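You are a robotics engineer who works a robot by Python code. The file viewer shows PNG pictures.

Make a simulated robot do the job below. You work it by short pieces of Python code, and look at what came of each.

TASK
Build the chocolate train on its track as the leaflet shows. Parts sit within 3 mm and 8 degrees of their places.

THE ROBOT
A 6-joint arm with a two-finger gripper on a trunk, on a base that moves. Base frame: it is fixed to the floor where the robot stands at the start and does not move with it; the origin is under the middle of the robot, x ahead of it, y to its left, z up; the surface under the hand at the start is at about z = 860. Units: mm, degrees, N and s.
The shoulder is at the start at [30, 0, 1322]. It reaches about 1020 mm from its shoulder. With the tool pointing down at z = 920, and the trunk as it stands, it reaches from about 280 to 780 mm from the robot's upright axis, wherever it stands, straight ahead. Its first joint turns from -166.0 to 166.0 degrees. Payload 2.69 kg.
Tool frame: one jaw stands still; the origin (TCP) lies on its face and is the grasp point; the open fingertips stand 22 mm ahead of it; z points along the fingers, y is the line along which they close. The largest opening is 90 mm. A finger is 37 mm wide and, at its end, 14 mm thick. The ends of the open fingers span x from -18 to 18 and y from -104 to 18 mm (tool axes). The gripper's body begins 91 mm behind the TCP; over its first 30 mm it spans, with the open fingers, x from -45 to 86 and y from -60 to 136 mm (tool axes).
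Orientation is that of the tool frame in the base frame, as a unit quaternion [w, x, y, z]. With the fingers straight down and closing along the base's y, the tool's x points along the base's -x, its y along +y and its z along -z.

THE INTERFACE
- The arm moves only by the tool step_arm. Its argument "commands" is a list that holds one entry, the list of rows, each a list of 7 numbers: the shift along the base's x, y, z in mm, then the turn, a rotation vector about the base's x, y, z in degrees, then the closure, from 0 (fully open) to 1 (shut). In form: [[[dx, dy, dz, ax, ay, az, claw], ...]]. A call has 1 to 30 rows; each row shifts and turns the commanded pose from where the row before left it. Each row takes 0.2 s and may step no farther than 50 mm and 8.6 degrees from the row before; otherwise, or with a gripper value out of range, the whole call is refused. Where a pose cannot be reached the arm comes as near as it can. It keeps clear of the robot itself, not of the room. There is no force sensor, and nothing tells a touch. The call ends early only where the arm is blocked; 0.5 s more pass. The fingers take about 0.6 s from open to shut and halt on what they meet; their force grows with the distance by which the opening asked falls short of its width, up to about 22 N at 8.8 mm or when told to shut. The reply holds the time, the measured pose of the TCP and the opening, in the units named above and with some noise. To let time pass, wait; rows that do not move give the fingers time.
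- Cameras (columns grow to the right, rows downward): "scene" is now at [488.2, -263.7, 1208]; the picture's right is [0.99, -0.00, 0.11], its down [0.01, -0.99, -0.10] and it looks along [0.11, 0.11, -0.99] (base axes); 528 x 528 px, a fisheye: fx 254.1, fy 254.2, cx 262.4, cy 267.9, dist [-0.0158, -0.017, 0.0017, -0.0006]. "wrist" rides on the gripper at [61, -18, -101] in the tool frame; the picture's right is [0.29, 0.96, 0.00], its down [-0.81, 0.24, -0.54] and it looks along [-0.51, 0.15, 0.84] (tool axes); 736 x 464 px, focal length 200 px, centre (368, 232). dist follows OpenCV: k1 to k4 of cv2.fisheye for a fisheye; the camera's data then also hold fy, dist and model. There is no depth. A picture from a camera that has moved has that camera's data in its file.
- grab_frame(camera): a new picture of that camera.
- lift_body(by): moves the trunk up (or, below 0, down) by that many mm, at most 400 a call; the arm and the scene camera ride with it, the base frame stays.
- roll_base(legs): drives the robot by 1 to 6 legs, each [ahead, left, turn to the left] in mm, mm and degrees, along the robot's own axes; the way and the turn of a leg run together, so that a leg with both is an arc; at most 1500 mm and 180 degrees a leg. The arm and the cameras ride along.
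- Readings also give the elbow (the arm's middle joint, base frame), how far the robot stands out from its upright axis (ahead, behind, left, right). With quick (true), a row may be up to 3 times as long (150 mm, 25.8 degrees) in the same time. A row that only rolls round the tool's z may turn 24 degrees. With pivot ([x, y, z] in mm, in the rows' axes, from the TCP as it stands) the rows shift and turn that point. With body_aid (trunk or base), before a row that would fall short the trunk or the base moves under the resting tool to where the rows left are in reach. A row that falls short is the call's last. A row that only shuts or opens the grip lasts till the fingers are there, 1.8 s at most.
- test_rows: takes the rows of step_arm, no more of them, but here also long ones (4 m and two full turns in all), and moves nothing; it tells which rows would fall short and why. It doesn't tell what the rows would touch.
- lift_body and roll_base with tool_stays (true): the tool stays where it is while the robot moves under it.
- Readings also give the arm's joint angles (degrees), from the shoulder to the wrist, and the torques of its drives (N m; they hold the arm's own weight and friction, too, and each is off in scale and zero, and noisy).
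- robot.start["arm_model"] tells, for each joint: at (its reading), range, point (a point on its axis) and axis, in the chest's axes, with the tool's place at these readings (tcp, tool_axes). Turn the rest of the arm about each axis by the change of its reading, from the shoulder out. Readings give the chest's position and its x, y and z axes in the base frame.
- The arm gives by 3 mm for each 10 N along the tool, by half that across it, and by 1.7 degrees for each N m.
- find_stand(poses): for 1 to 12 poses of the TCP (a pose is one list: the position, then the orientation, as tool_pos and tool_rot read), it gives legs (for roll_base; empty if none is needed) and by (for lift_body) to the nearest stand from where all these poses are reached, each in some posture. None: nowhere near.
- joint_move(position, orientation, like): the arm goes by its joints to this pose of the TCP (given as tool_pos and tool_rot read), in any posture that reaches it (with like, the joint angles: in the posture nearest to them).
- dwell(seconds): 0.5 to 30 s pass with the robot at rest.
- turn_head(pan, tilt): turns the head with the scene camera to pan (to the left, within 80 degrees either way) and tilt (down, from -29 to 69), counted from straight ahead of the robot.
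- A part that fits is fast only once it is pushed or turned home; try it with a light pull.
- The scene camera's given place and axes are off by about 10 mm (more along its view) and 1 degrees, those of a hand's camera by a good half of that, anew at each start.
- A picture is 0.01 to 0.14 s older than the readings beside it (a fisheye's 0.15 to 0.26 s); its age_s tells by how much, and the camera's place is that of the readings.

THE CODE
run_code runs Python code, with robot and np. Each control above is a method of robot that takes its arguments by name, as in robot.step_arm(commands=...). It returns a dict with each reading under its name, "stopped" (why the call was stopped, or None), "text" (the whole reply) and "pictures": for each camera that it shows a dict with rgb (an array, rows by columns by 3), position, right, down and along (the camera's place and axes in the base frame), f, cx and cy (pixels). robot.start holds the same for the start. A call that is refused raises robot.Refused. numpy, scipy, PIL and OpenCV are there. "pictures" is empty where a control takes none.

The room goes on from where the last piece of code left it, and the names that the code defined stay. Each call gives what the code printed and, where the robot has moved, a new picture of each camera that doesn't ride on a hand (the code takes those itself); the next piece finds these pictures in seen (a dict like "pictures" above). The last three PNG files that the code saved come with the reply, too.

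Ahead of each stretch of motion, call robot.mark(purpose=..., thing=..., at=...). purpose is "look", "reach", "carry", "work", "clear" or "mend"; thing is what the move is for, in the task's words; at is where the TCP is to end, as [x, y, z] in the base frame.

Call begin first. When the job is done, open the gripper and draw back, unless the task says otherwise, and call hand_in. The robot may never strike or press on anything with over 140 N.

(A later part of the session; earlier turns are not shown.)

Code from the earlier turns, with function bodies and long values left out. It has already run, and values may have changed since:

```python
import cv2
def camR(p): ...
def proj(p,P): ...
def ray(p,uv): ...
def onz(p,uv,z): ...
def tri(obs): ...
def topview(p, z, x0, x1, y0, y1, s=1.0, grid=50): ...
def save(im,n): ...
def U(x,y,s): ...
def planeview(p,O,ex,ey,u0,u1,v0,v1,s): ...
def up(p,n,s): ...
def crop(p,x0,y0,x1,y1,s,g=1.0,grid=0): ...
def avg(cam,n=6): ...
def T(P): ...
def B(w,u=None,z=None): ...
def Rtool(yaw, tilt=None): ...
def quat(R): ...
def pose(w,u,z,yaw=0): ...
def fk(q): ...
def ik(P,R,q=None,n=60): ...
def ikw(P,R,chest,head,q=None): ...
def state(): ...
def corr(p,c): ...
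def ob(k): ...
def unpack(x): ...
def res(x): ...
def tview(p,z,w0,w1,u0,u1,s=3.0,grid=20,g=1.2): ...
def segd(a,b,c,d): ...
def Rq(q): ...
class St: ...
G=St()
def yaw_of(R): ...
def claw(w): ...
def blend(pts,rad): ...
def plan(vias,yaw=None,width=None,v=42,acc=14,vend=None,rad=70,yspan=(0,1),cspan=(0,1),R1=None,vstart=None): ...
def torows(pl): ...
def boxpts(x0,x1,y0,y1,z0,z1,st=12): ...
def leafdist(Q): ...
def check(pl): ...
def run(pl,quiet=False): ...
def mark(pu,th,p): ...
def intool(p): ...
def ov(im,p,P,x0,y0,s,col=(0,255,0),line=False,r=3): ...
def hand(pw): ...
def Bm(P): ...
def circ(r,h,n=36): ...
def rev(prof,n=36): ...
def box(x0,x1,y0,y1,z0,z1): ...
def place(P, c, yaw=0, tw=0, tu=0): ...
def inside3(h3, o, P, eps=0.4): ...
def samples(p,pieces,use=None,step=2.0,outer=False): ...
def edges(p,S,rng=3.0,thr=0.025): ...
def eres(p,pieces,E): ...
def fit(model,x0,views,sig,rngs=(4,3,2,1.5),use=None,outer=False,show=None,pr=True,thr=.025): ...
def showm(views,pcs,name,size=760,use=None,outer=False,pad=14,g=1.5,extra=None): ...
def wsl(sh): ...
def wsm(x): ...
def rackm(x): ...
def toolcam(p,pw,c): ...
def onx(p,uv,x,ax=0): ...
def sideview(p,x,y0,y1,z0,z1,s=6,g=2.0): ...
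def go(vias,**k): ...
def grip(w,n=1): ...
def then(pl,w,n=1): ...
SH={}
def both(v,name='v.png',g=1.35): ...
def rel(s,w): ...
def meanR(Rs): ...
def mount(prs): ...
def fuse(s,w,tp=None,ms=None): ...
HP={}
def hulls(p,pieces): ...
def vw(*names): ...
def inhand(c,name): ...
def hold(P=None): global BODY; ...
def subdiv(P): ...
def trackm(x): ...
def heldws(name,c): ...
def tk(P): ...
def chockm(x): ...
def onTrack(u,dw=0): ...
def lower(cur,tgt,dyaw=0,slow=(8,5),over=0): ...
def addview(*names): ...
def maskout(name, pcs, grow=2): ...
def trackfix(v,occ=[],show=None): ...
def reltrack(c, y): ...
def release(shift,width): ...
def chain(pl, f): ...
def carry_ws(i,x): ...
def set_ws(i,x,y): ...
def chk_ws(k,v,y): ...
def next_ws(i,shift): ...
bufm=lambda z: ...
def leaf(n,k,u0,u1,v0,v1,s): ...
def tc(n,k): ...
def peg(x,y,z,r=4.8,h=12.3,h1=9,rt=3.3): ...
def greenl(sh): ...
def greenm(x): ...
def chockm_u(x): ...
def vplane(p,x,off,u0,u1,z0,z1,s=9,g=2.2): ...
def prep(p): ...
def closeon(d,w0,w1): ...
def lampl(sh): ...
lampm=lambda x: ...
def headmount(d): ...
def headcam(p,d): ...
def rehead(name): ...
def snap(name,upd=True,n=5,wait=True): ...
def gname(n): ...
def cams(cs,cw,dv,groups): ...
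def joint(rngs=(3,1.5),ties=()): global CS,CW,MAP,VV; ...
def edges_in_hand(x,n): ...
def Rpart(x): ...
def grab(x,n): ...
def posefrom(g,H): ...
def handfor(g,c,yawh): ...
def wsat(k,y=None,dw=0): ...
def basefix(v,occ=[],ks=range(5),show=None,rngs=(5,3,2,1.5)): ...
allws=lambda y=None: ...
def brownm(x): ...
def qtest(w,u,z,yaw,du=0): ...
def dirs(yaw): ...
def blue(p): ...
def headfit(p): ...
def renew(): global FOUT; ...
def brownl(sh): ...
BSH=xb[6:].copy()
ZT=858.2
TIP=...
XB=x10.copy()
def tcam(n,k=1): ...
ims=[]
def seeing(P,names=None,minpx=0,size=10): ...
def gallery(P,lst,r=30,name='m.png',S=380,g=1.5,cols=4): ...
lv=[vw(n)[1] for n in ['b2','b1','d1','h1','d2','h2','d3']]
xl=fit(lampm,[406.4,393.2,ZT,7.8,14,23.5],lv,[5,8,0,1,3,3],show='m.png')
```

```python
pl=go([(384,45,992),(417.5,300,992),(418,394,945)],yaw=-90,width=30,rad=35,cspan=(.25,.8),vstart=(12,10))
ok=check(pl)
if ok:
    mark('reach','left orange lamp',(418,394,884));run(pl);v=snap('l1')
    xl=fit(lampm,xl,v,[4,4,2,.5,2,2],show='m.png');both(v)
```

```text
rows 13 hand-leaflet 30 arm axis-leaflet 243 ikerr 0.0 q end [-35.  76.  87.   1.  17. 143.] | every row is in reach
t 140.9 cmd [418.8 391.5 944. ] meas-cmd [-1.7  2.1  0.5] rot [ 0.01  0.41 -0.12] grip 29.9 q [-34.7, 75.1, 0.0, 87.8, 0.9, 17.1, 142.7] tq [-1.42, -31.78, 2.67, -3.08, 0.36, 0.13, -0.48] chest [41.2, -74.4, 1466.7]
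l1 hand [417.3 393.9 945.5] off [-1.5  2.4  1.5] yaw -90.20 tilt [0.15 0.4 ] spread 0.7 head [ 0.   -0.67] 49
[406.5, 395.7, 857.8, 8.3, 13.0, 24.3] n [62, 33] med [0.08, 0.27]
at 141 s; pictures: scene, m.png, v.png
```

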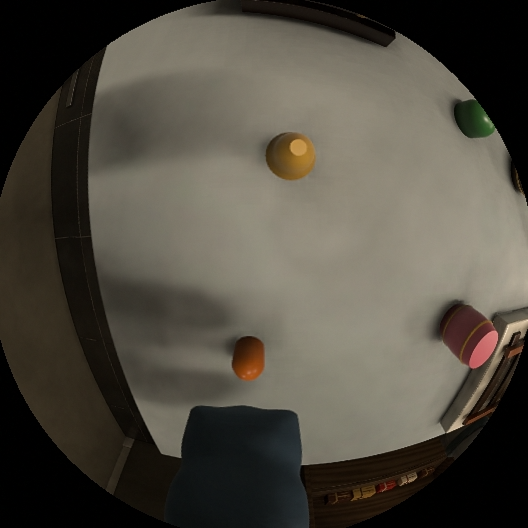

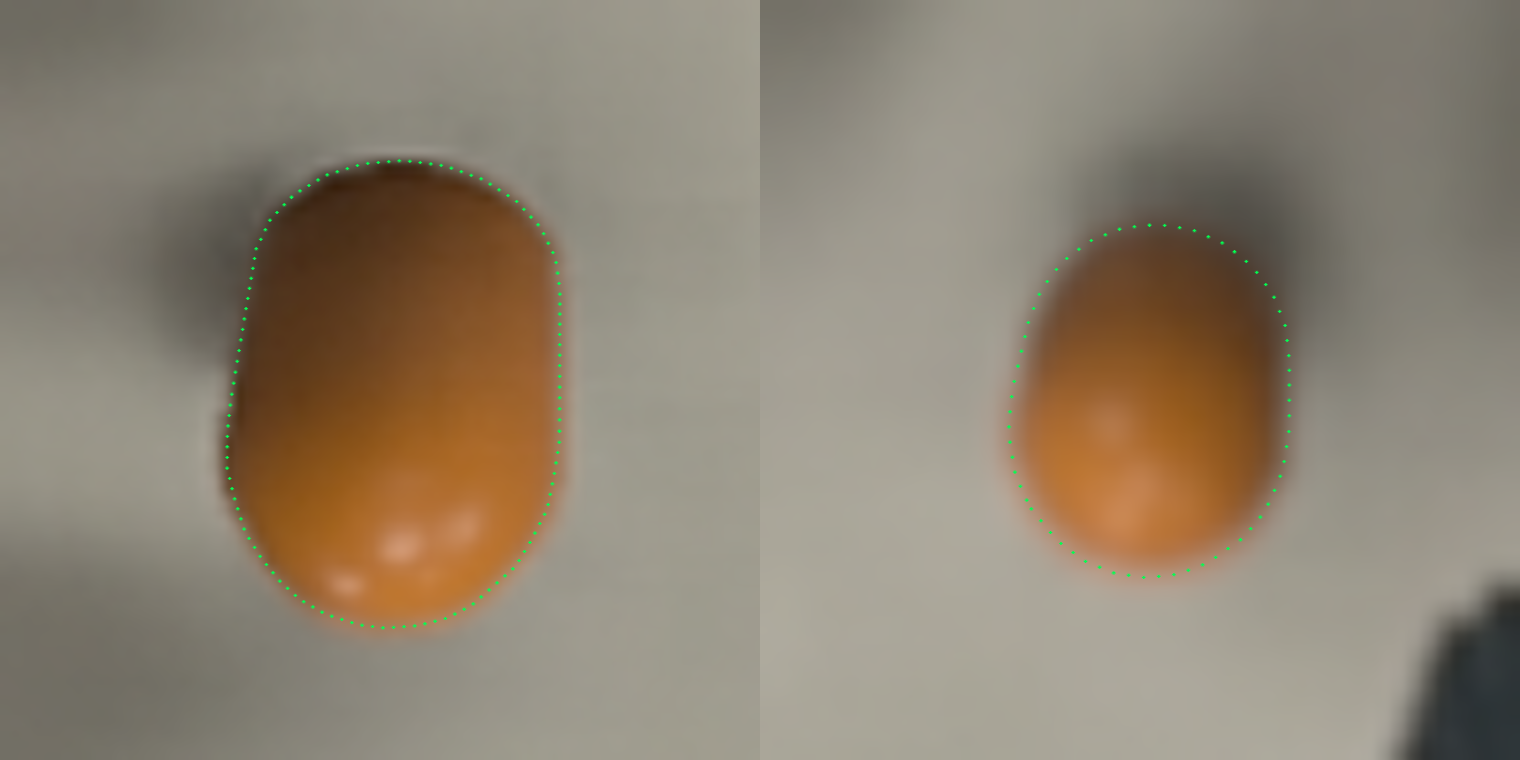

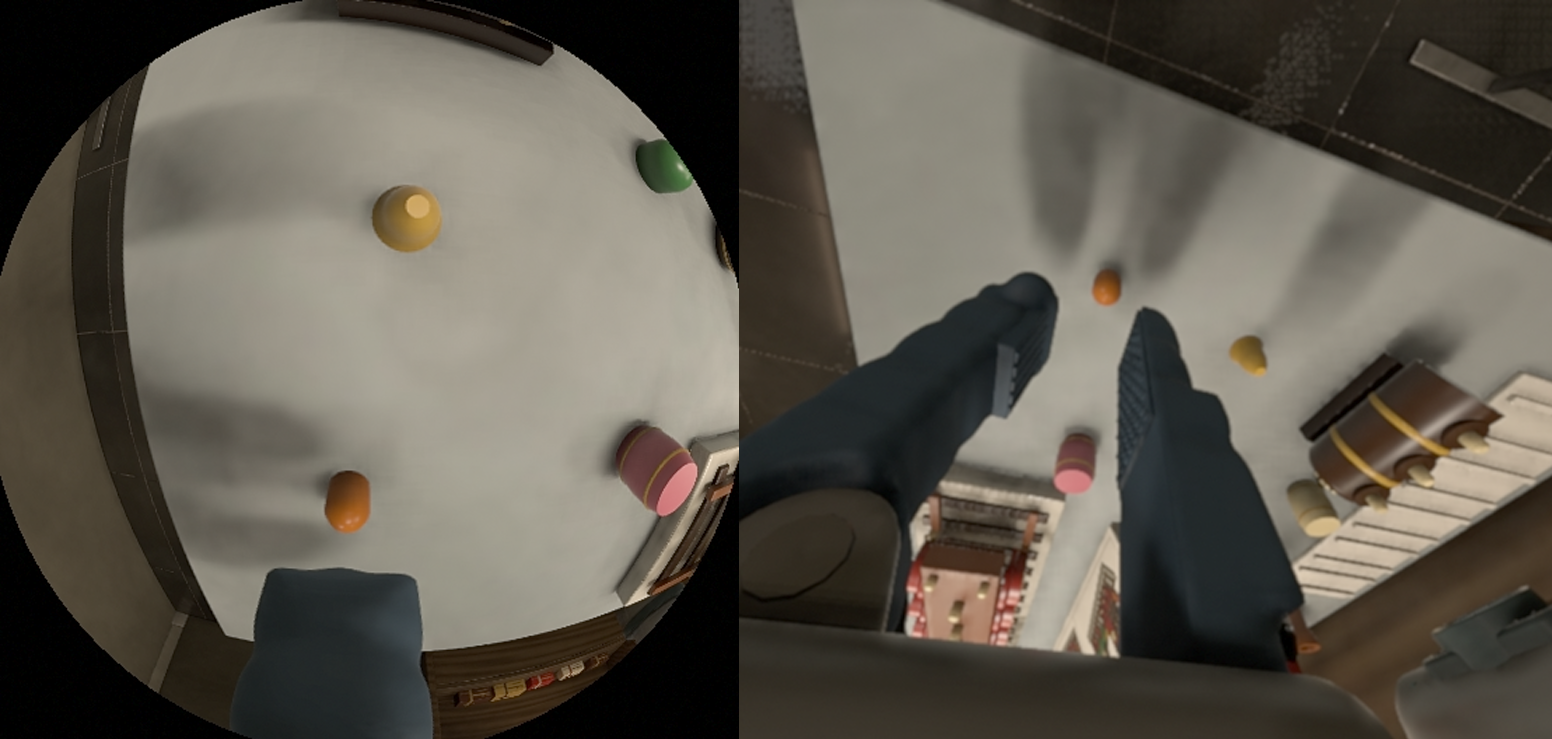

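```python
LSH=np.array([8.2,13.5,24.3])
tg=np.array([xl[0]+8.2+.6+3.3,xl[1],xl[2]+TIP+1.5])
pl=lower(T(G.H[0]),tg,dyaw=0,slow=(8,5))
if check(pl):
    run(pl);v=snap('l2')
    x2=fit(lampm,np.r_[xl[:3],LSH],v[1:],[3,3,.5,.3,1.5,1],show='m.png');print(inhand(x2,'l2').round(1));both(v)
```

```text
rows 7 hand-leaflet 188 arm axis-leaflet 291 ikerr 0.0 q end [-34.  84.  79.   1.  16. 142.] | every row is in reach
t 143.1 cmd [420.1 393.3 882.5] meas-cmd [-0.7  2.4  1.4] rot [ 0.01  0.41 -0.12] grip 29.9 q [-34.7, 83.7, 0.0, 79.8, 0.9, 16.7, 142.6] tq [-1.78, -32.1, 2.45, -2.76, 0.33, 0.08, -0.47] chest [41.3, -74.3, 1466.7]
l2 hand [419.4 395.1 884.8] off [-0.7  1.8  2.3] yaw -90.17 tilt [0.13 0.37] spread 0.7 head [ 0.02 -0.67] 49
[407.0, 395.3, 857.7, 8.1, 13.9, 24.2] n [47] med [0.06]
[  0.1 -12.2  27.1]
at 144 s; pictures: scene, m.png, v.png
```

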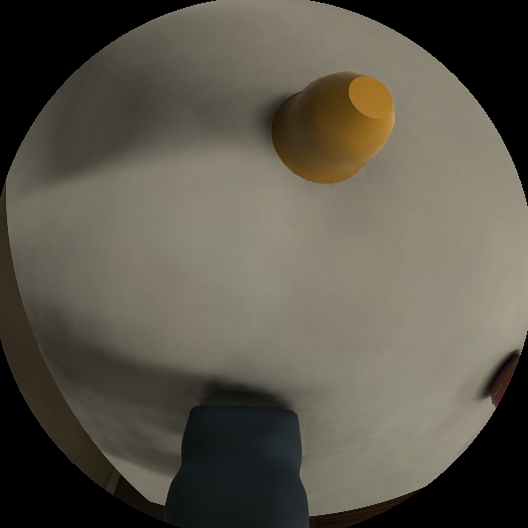

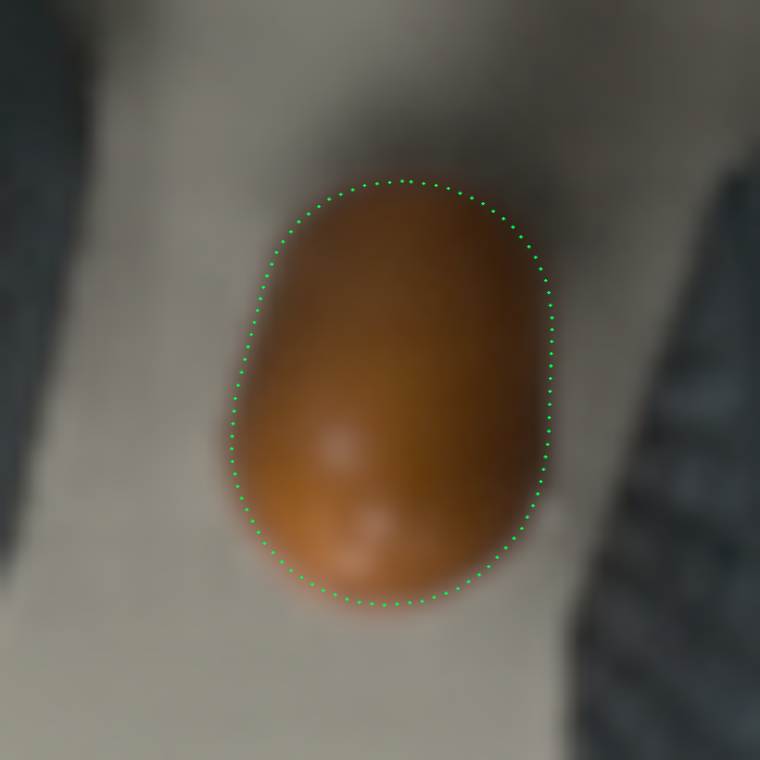

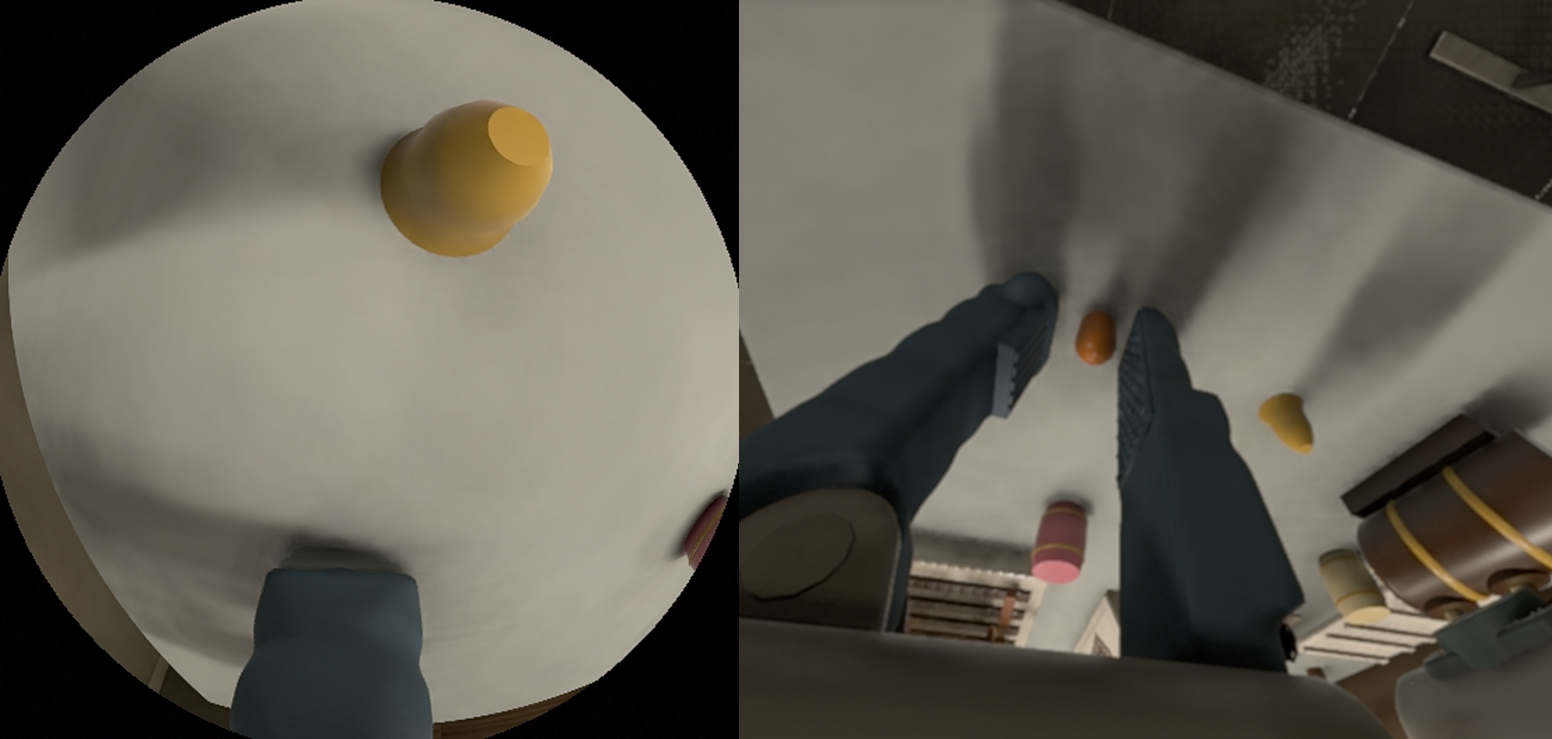

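```python
closeon(B(-3.1,0,-1.2),24,11)
v=snap('l3')
lampt=lambda x:[place(P,x[:3],0,x[3],x[4]) for P in lampl(x[5:])]
LSH=np.array([8.15,13.8,24.2])
x3=fit(lampt,np.r_[x2[:3],0,0,LSH],v[1:],[3,3,1,5,3,0,0,0],show='m.png');print(inhand(x3,'l3').round(1));both(v)
```

```text
t 144.8 cmd [417.  393.3 881.3] meas-cmd [-1.6  0.3  0.5] rot [0.27 0.37 0.04] grip 16.1 q [-34.8, 83.7, 0.0, 80.3, 1.8, 15.8, 141.9] tq [-0.79, -31.07, 2.23, -3.51, 0.14, -0.08, -0.45] chest [41.0, -74.5, 1466.7]
l3 hand [415.8 394.3 882.5] off [-1.2  1.1  1.2] yaw -90.13 tilt [0.51 0.47] spread 0.8 head [ 0.03 -0.67] 49
[408.3, 395.1, 857.5, 2.6, -1.1, 8.2, 13.8, 24.2] n [34] med [0.11]
[ 0.5 -7.3 25.1]
at 145 s; pictures: scene, m.png, v.png
```

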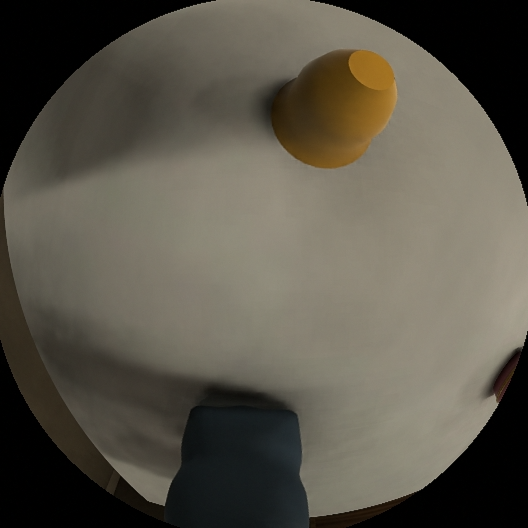

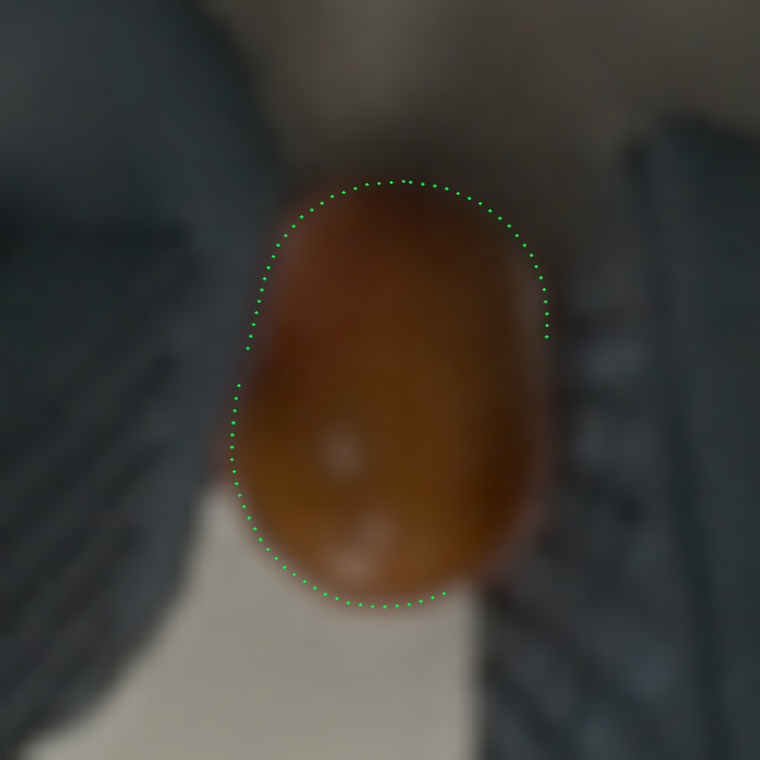

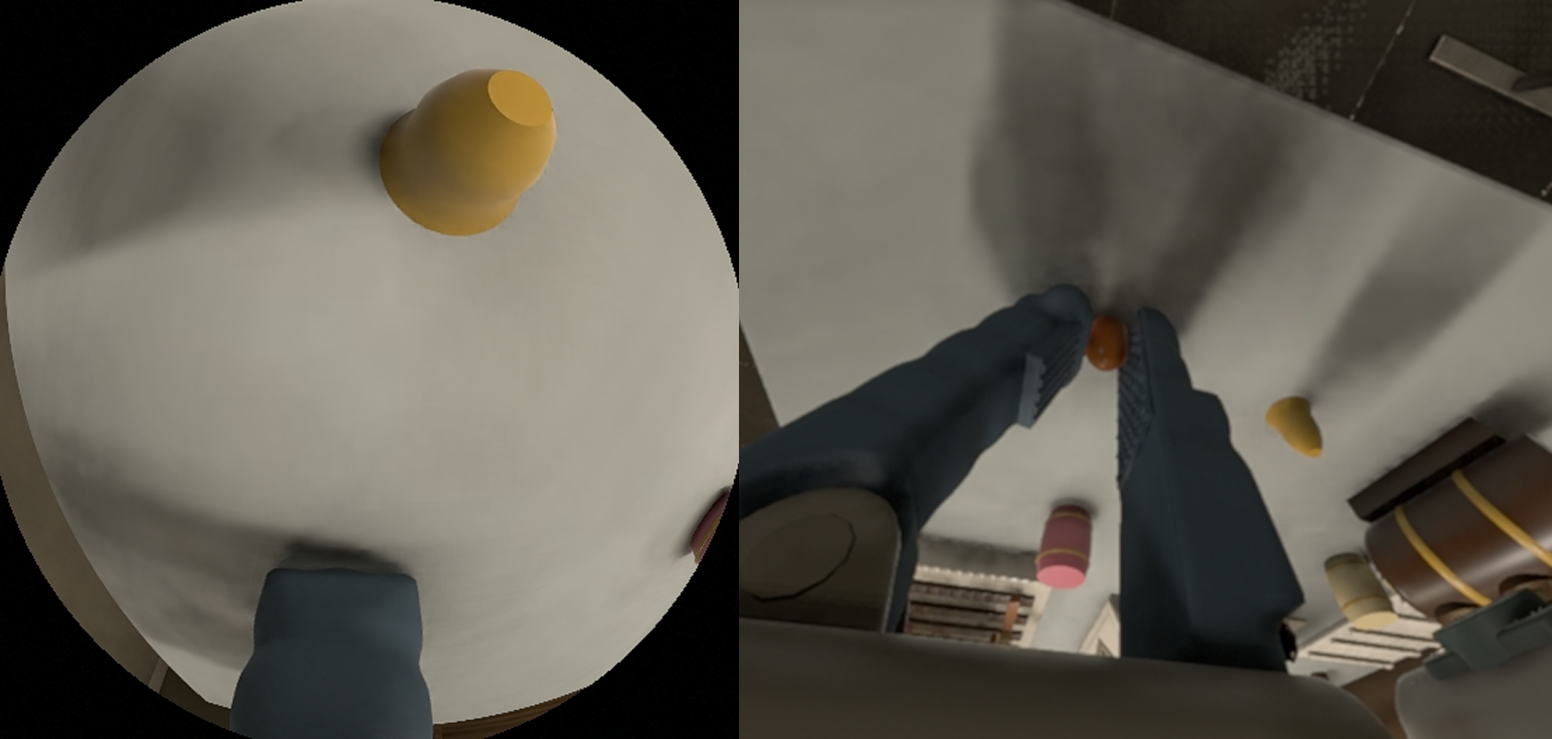

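```python
def loc(x,dw,du,dz=0):
    a=np.radians(x[3]);return np.array([x[0]+dw*np.cos(a)-du*np.sin(a),x[1]+dw*np.sin(a)+du*np.cos(a),x[2]+dz])
gl=(np.array([0.3,-7.7,25.1]),None)
pg=loc(XB,BSH[9],BSH[8]);h=handfor(gl,pg+[0,0,36],-90);print(pg,h)
pl=go([(415.8,394.3,960),(h[0]+8,260,h[2]+6),h],yaw=-90,rad=45,vstart=(8,8))
if check(pl):
    mark('carry','left orange lamp',h-[0,0,36]);run(pl);v=snap('l4')
    x4=fit(lampt,np.r_[T(G.H[0]+G.H[1]@gl[0]),0,0,LSH],v[1:],[2,2,.3,4,3,0,0,0],rngs=(3,2,1.5),show='m2.png');print(inhand(x4,'l4').round(1))
    xb=fit(lambda x:brownm(x)+lampt(x4),XB,v,[3,3,3,1,1,1]+[0]*12,use=range(8),show='m.png');both(v)
```

```text
[372.91855358 165.15183711 932.38411502] [380.61855358 164.85183711 993.48411502]
rows 11 hand-leaflet 50 arm axis-leaflet 262 ikerr 0.0 q end [-17.  65. 125.  -1.  -9. 127.] | every row is in reach
t 148.3 cmd [381.8 163.8 992.3] meas-cmd [-0.1  0.4  4.5] rot [ 0.04  0.25 -0.06] grip 16.1 q [-17.6, 63.6, 0.0, 125.7, -1.0, -9.4, 127.5] tq [-1.94, -25.57, 2.46, 1.59, 0.29, 0.25, -0.52] chest [40.5, -76.2, 1466.1]
l4 hand [381.7 164.5 996.8] off [-0.2  0.7  4.6] yaw -90.14 tilt [0.29 0.16] spread 1.3 head [ 0.03 -0.65] 42
[374.2, 164.4, 971.8, 0.5, -1.1, 8.2, 13.8, 24.2] n [26] med [0.14]
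[-0.2 -7.4 25.1]
[354.9, 73.2, 933.1, 0.2, -0.4, 0.4, 205.4, 56.7, 17.7, -92.2, -63.4, -37.7, 0.9, 50.9, 92.7, 18.7, 3.9, 9.0] n [435, 237] med [0.15, 0.35]
at 149 s; pictures: scene, m2.png, m.png, v.png
```

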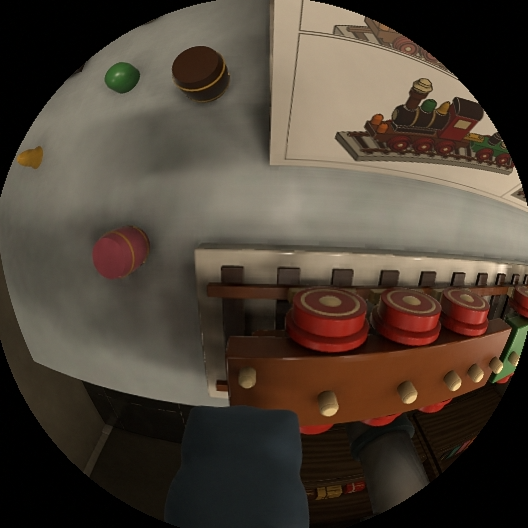

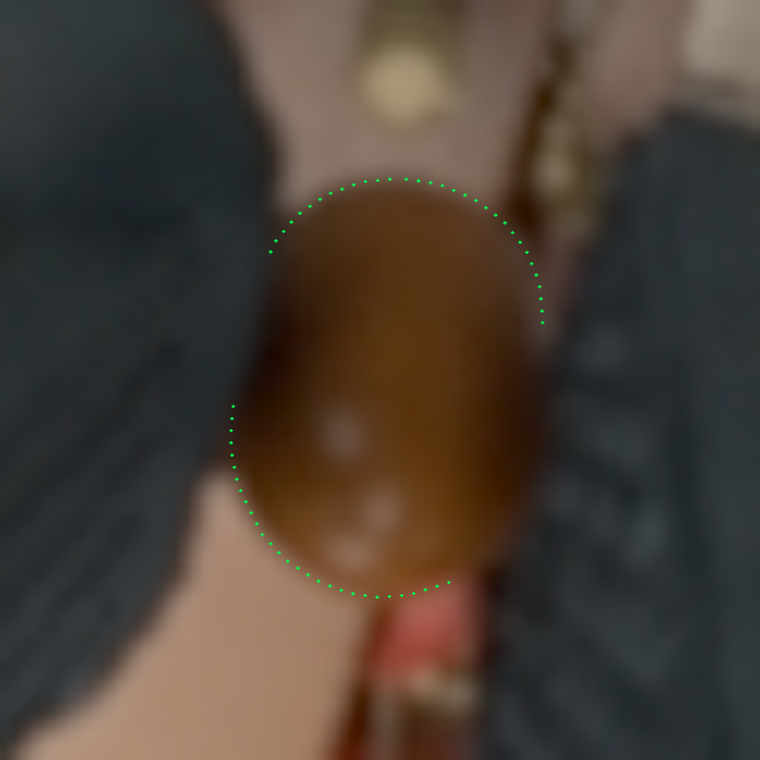

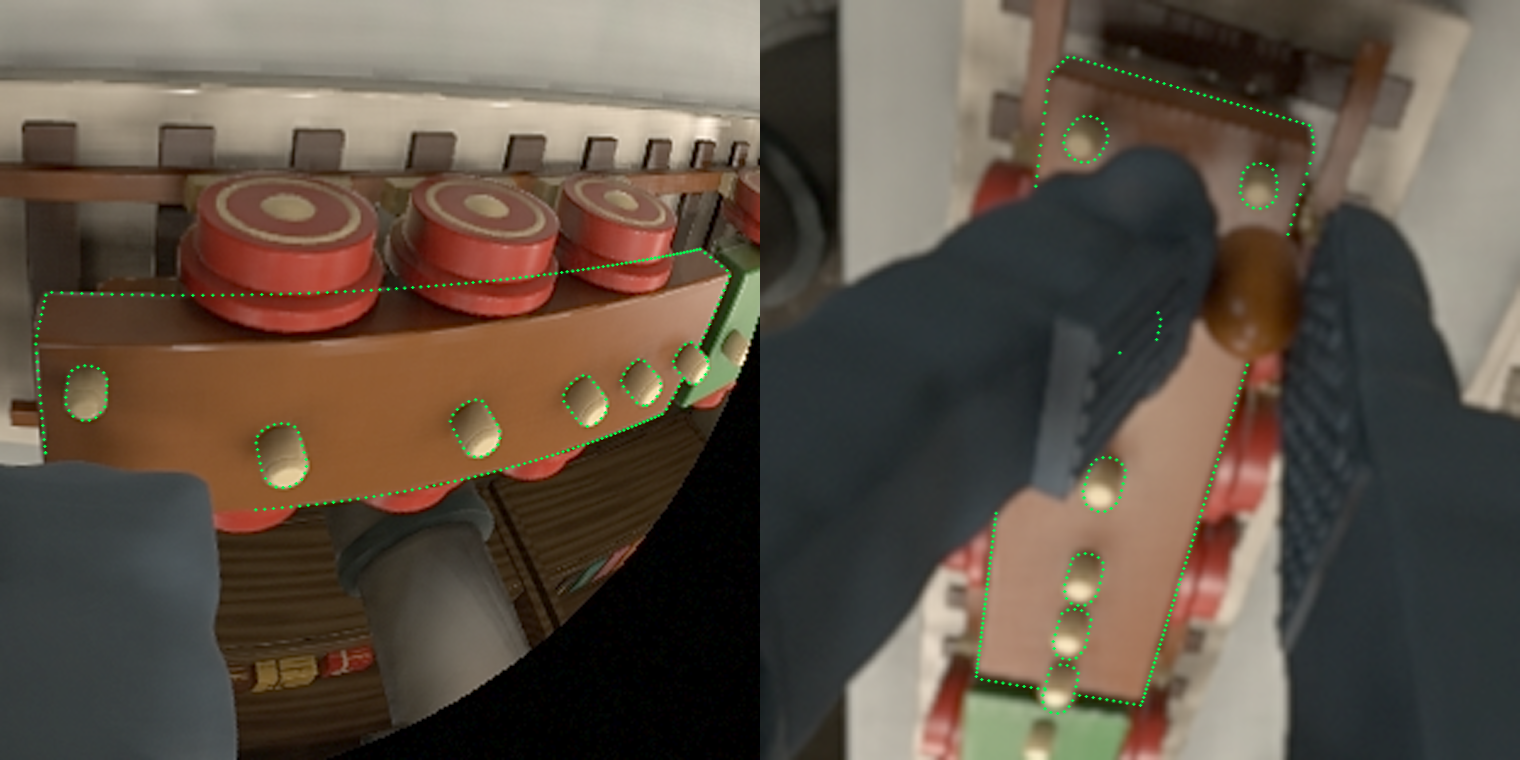

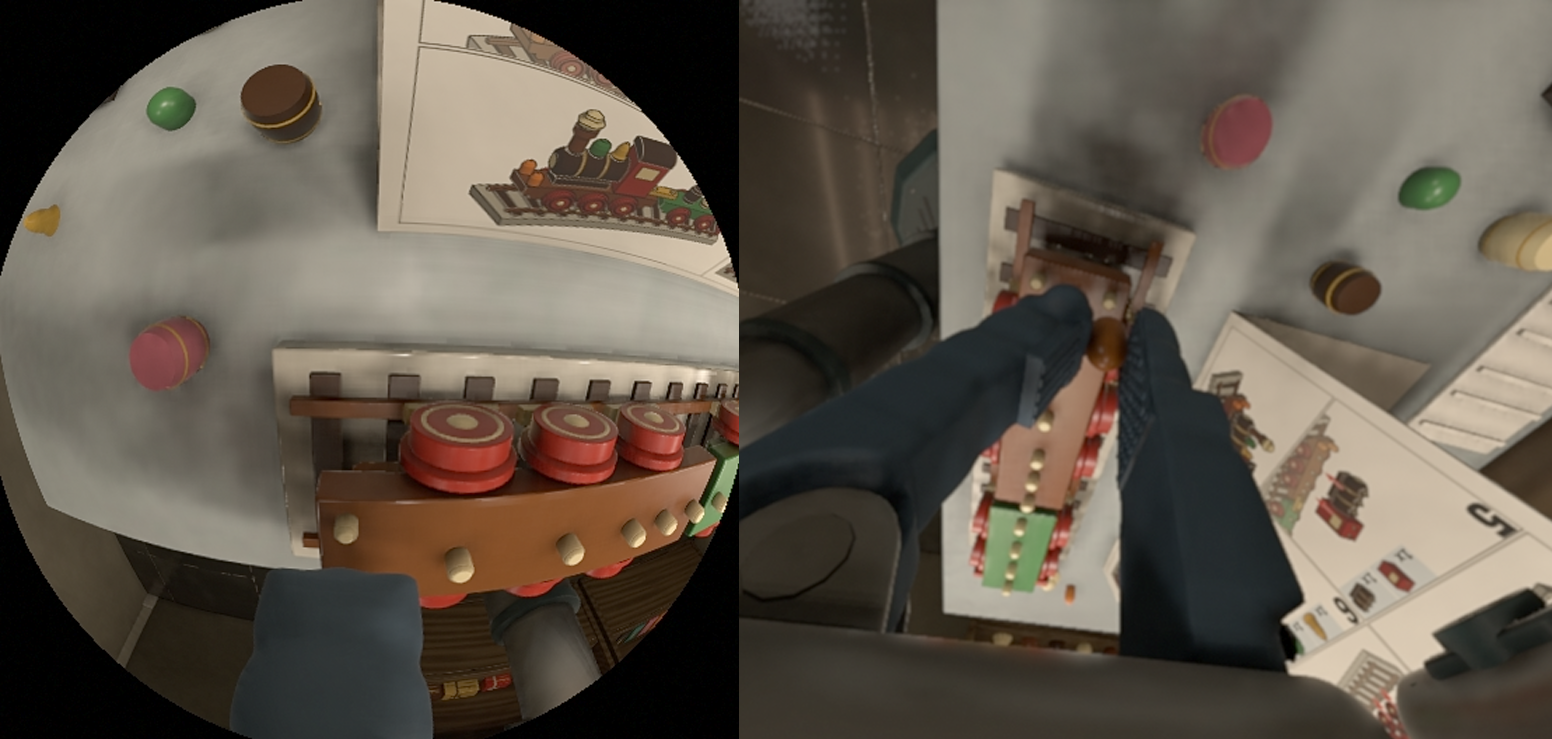

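```python
lpeg=lambda x:[place(peg(0,0,0,BSH[10],BSH[11],BSH[11]-2.4,BSH[10]-1),x[:3])]
pg0=T(place(np.array([[BSH[9],BSH[8],0.]]),xb[:3],xb[3],xb[4],xb[5]))[0];print(pg0)
pg=fit(lpeg,pg0,v,[2,2,2],rngs=(2,1.5,1.5),show='m.png')
for p in v: fit(lpeg,pg0,[p],[2,2,0],rngs=(2,1.5,1.5))
def settle_off(z=1.8): 
    o=T(G.off);G.off=B(o[0],o[1],z)
cur=np.array(x4[:3])-pg;print(cur)
```

```text
[373.28256431 165.986543   932.33547543]
[372.9, 166.0, 931.8] n [27, 14] med [0.22, 0.28]
[373.4, 166.0, 932.3] n [27] med [0.2]
[373.3, 166.8, 932.3] n [13] med [0.11]
[ 1.30424489 -1.62111712 39.91045808]
at 149 s; pictures: m.png
```

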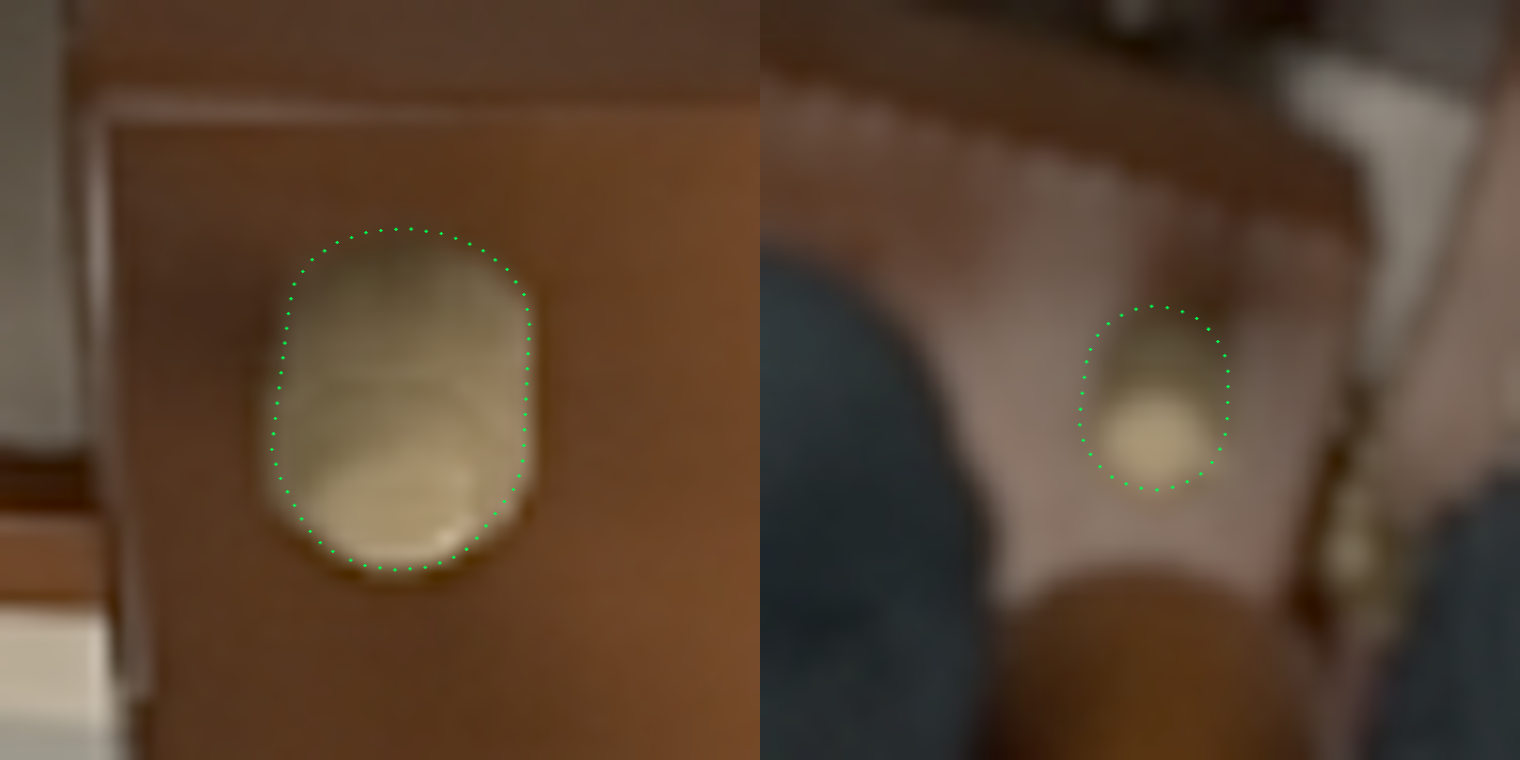

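```python
OFFD=np.array([-.7,1.9,1.5])
def down(tgt,dyaw=0,off=None,slow=(8,5),R1=None,v=18):
    # tgt: actual hand position wanted (table coords); off: expected arm offset at the end
    o=T(G.off) if off is None else np.array(off);e=np.array(tgt)-o;h=T(G.P);d=e-h
    vias=[(e[0],e[1],h[2]+0.4*d[2]),e] if np.hypot(*d[:2])>1.2 and d[2]<-8 else [e]
    return plan(vias,yaw=yaw_of(G.R)+dyaw,vend=slow,rad=8,yspan=(0,.5),v=v,acc=8,R1=R1)
gl=(np.array([0.1,-7.6,25.1]),None);pg=np.array([373.2,166.1,932.2])
def where(g): return T(G.H[0]+G.H[1]@g[0])
tg=T(G.H[0])+pg+[0,0,12.5]-where(gl)
pl=down(tg,off=OFFD)
if check(pl):
    run(pl);v=snap('l5')
    x5=fit(lampt,np.r_[where(gl),0,0,LSH],v[1:],[2,2,.3,4,3,0,0,0],rngs=(3,2,1.5));print(inhand(x5,'l5').round(1))
    xb=fit(lambda x:brownm(x)+lampt(x5),XB,v,[3,3,3,1,.3,.3]+[0]*12,use=range(8),show='m.png');both(v)
    pg=T(place(np.array([[BSH[9],BSH[8],0.]]),xb[:3],xb[3],xb[4],xb[5]))[0];print(pg,where(gl)-pg)
```

```text
rows 4 hand-leaflet 39 arm axis-leaflet 250 ikerr 0.0 q end [-17.  68. 122.  -1. -10. 127.] | every row is in reach
t 150.0 cmd [381.6 164.  968.3] meas-cmd [-0.   0.8  1.6] rot [ 0.04  0.25 -0.06] grip 16.1 q [-17.7, 67.5, 0.0, 123.0, -0.9, -10.6, 127.4] tq [-1.54, -26.15, 2.4, 2.47, 0.38, 0.04, -0.48] chest [40.7, -76.2, 1466.1]
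l5 hand [381.5 164.9 970.5] off [-0.   1.   2.2] yaw -90.16 tilt [0.33 0.19] spread 1.3 head [ 0.05 -0.66] 44
[374.4, 165.5, 945.4, 2.6, -2.0, 8.2, 13.8, 24.2] n [30] med [0.07]
[ 0.4 -7.  25.1]
[355.1, 73.5, 932.6, -0.2, 0.2, 0.4, 205.4, 56.7, 17.7, -92.2, -63.4, -37.7, 0.9, 50.9, 92.7, 18.7, 3.9, 9.0] n [299, 261] med [0.24, 0.35]
[373.99206438 166.14889797 932.77046946] [-0.15831727 -0.95362628 12.62082552]
at 150 s; pictures: scene, m.png, v.png
```

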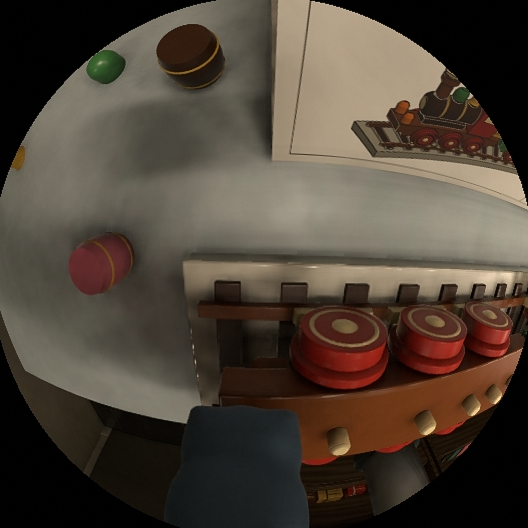

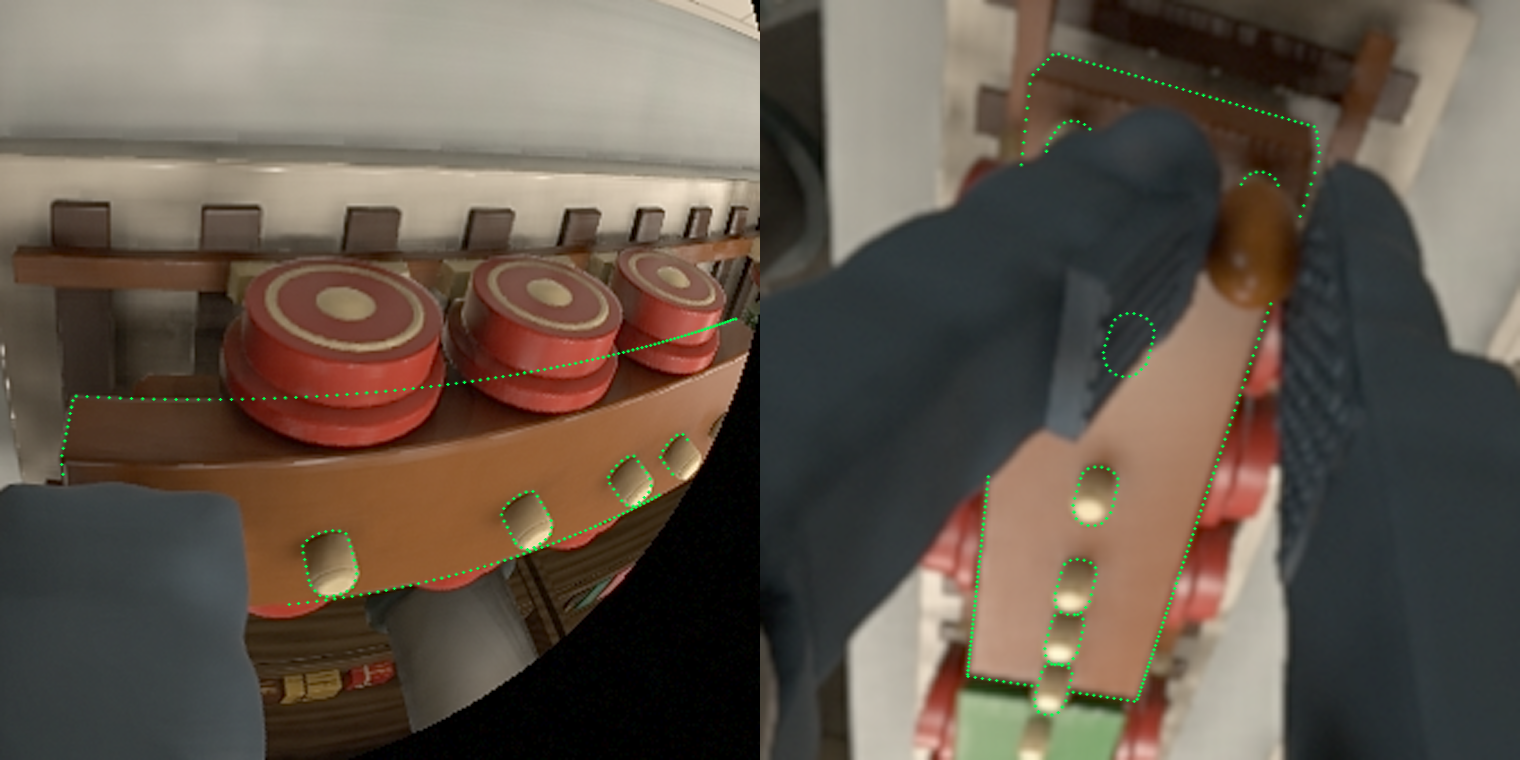

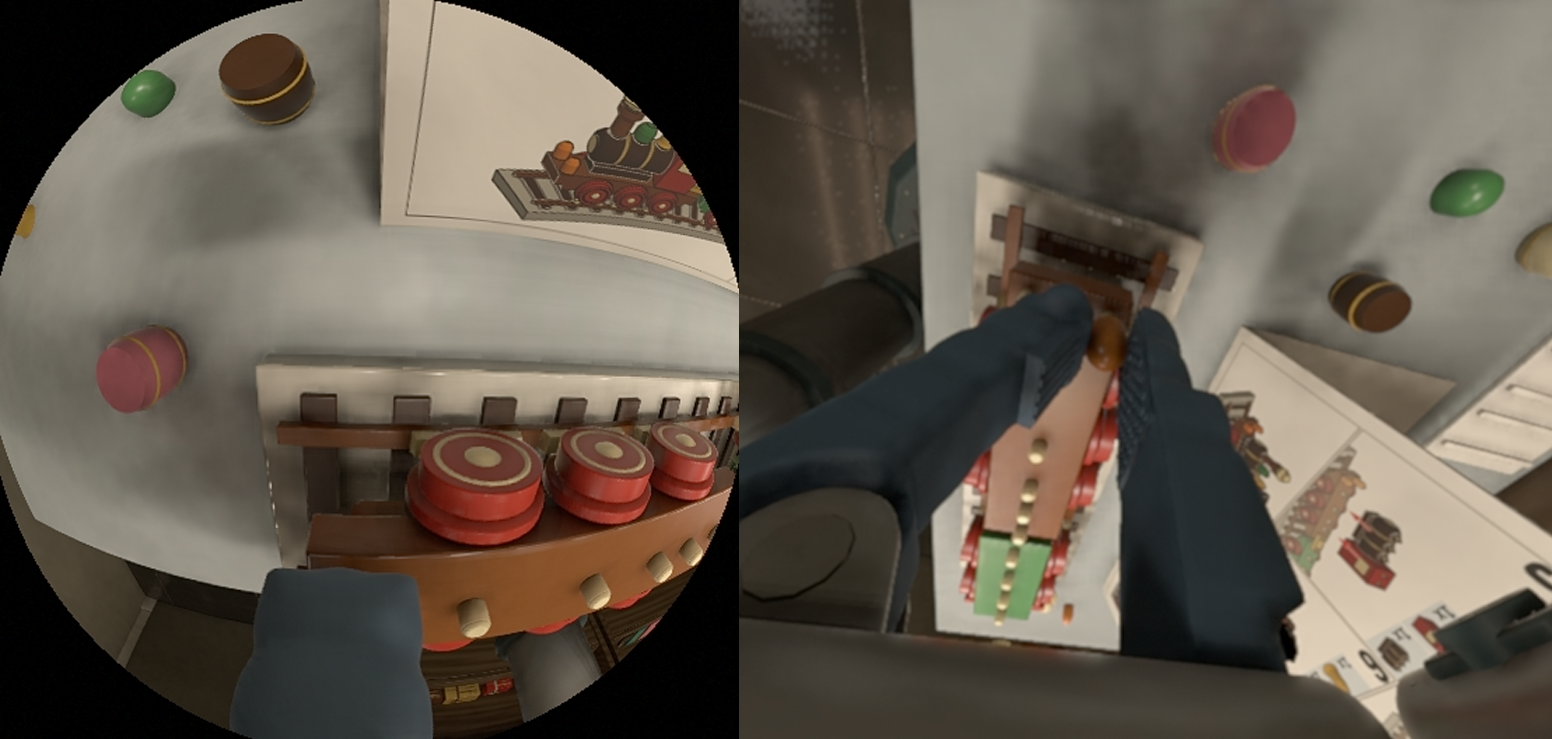

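```python
d=np.array([-.3,.85,0])
run([(G.P+B(*(d+[0,0,-1.5])),G.R,G.c),(G.P+B(*(d+[0,0,-4])),G.R,G.c),(G.P+B(*(d+[0,0,-6.8])),G.R,G.c)]);v=snap('l6')
x6=fit(lampt,np.r_[where(gl),0,0,LSH],v[1:],[2,2,1,4,3,0,0,0],rngs=(3,2,1.5));print(inhand(x6,'l6').round(1))
xb=fit(lambda x:brownm(x)+lampt(x6),XB,v,[3,3,3,1,3,1]+[0]*12,use=range(8),show='m.png')
pg=T(place(np.array([[BSH[9],BSH[8],0.]]),xb[:3],xb[3],xb[4],xb[5]))[0];print(pg,where(gl)-pg)
```

```text
t 151.3 cmd [381.3 164.8 961.5] meas-cmd [-0.2  1.1  2.4] rot [ 0.04  0.25 -0.06] grip 16.1 q [-17.7, 68.5, 0.0, 122.3, -0.9, -10.8, 127.5] tq [-1.22, -26.09, 2.18, 2.35, 0.22, 0.12, -0.46] chest [40.7, -76.2, 1466.1]
l6 hand [381.3 165.7 964.6] off [0.  0.9 3.1] yaw -90.16 tilt [0.28 0.18] spread 0.8 head [ 0.04 -0.65] 45
[373.6, 166.4, 939.7, 2.7, -0.3, 8.2, 13.8, 24.2] n [31] med [0.09]
[ 0.6 -7.6 24.9]
[354.7, 73.6, 933.2, -0.1, 0.2, 0.7, 205.4, 56.7, 17.7, -92.2, -63.4, -37.7, 0.9, 50.9, 92.7, 18.7, 3.9, 9.0] n [259, 252] med [0.31, 0.34]
[373.44284641 166.33482192 933.26669392] [ 0.17404166 -0.34375566  6.23623548]
at 152 s; pictures: scene, m.png
```

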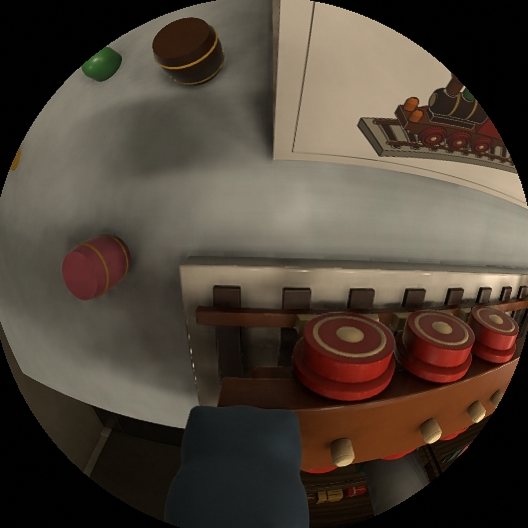

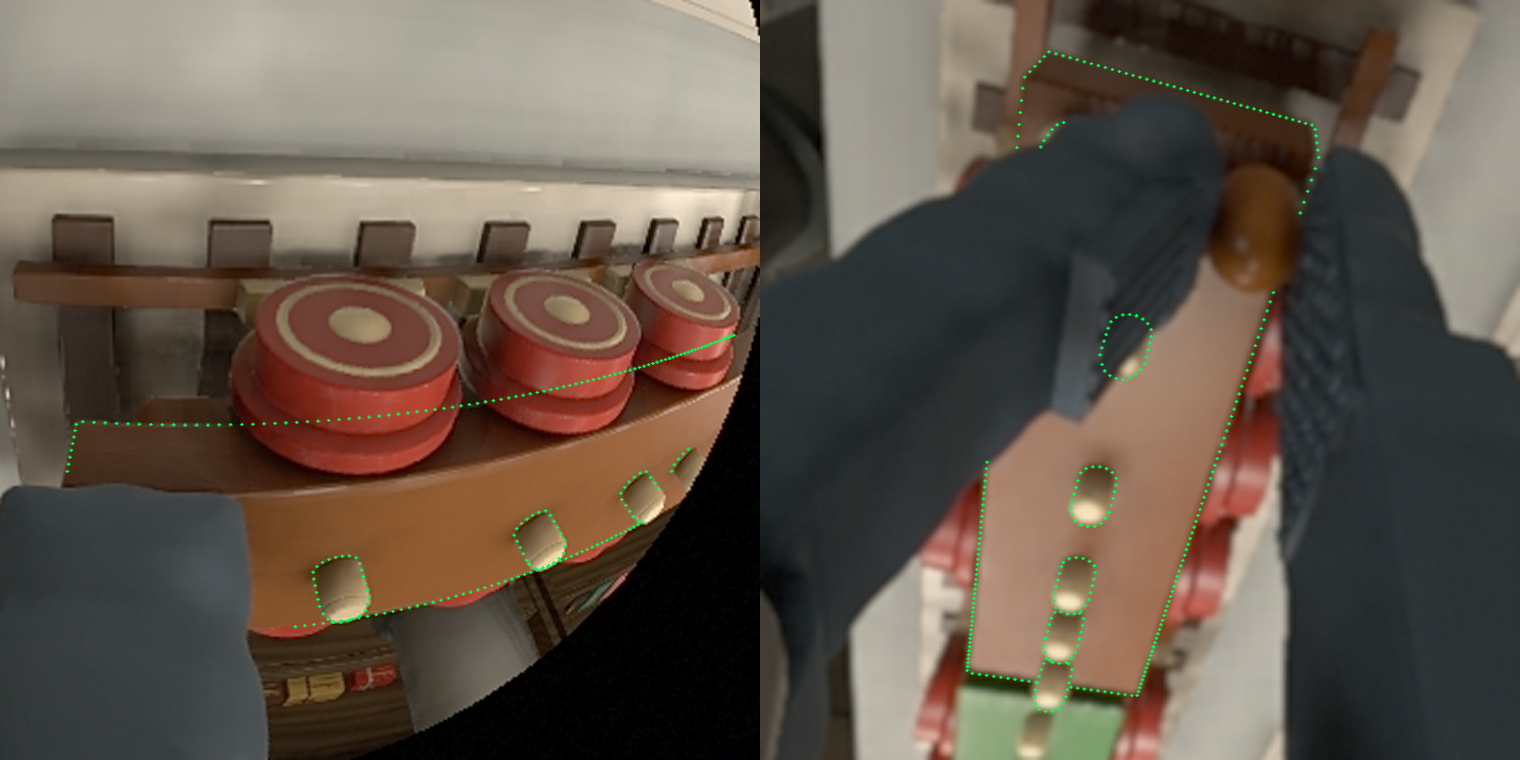

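```python
run([(G.P+B(0,.2,-3),G.R,G.c),(G.P+B(0,.2,-5.8),G.R,G.c)]);v=snap('l7')
x7=fit(lampt,np.r_[where(gl),0,0,LSH],v[1:],[2,2,1,4,3,0,0,0],rngs=(3,2,1.5));print(inhand(x7,'l7').round(1))
xb=fit(lambda x:brownm(x)+lampt(x7),XB,v,[3,3,3,1,3,1]+[0]*12,use=range(8),show='m.png')
pg=T(place(np.array([[BSH[9],BSH[8],0.]]),xb[:3],xb[3],xb[4],xb[5]))[0];print(pg,where(gl)-pg)
```

```text
t 152.5 cmd [381.3 165.  955.7] meas-cmd [-1.2  1.1  2.6] rot [ 0.04  0.25 -0.06] grip 16.1 q [-17.9, 69.3, 0.0, 121.7, -0.8, -11.1, 127.5] tq [-1.44, -26.09, 2.49, 2.27, 0.2, 0.06, -0.37] chest [40.6, -76.1, 1466.0]
l7 hand [380.5 166.4 958.9] off [-0.8  1.4  3.2] yaw -90.13 tilt [0.33 0.15] spread 0.9 head [ 0.05 -0.64] 46
[372.7, 167.1, 933.9, 2.9, 0.0, 8.2, 13.8, 24.2] n [30] med [0.09]
[ 0.6 -7.7 25. ]
[354.5, 73.8, 932.7, 0.0, 0.4, 0.7, 205.4, 56.7, 17.7, -92.2, -63.4, -37.7, 0.9, 50.9, 92.7, 18.7, 3.9, 9.0] n [212, 263] med [0.25, 0.27]
[373.09962729 166.55553605 933.06270561] [-0.30528597  0.06211561  0.74423187]
at 153 s; pictures: scene, m.png
```

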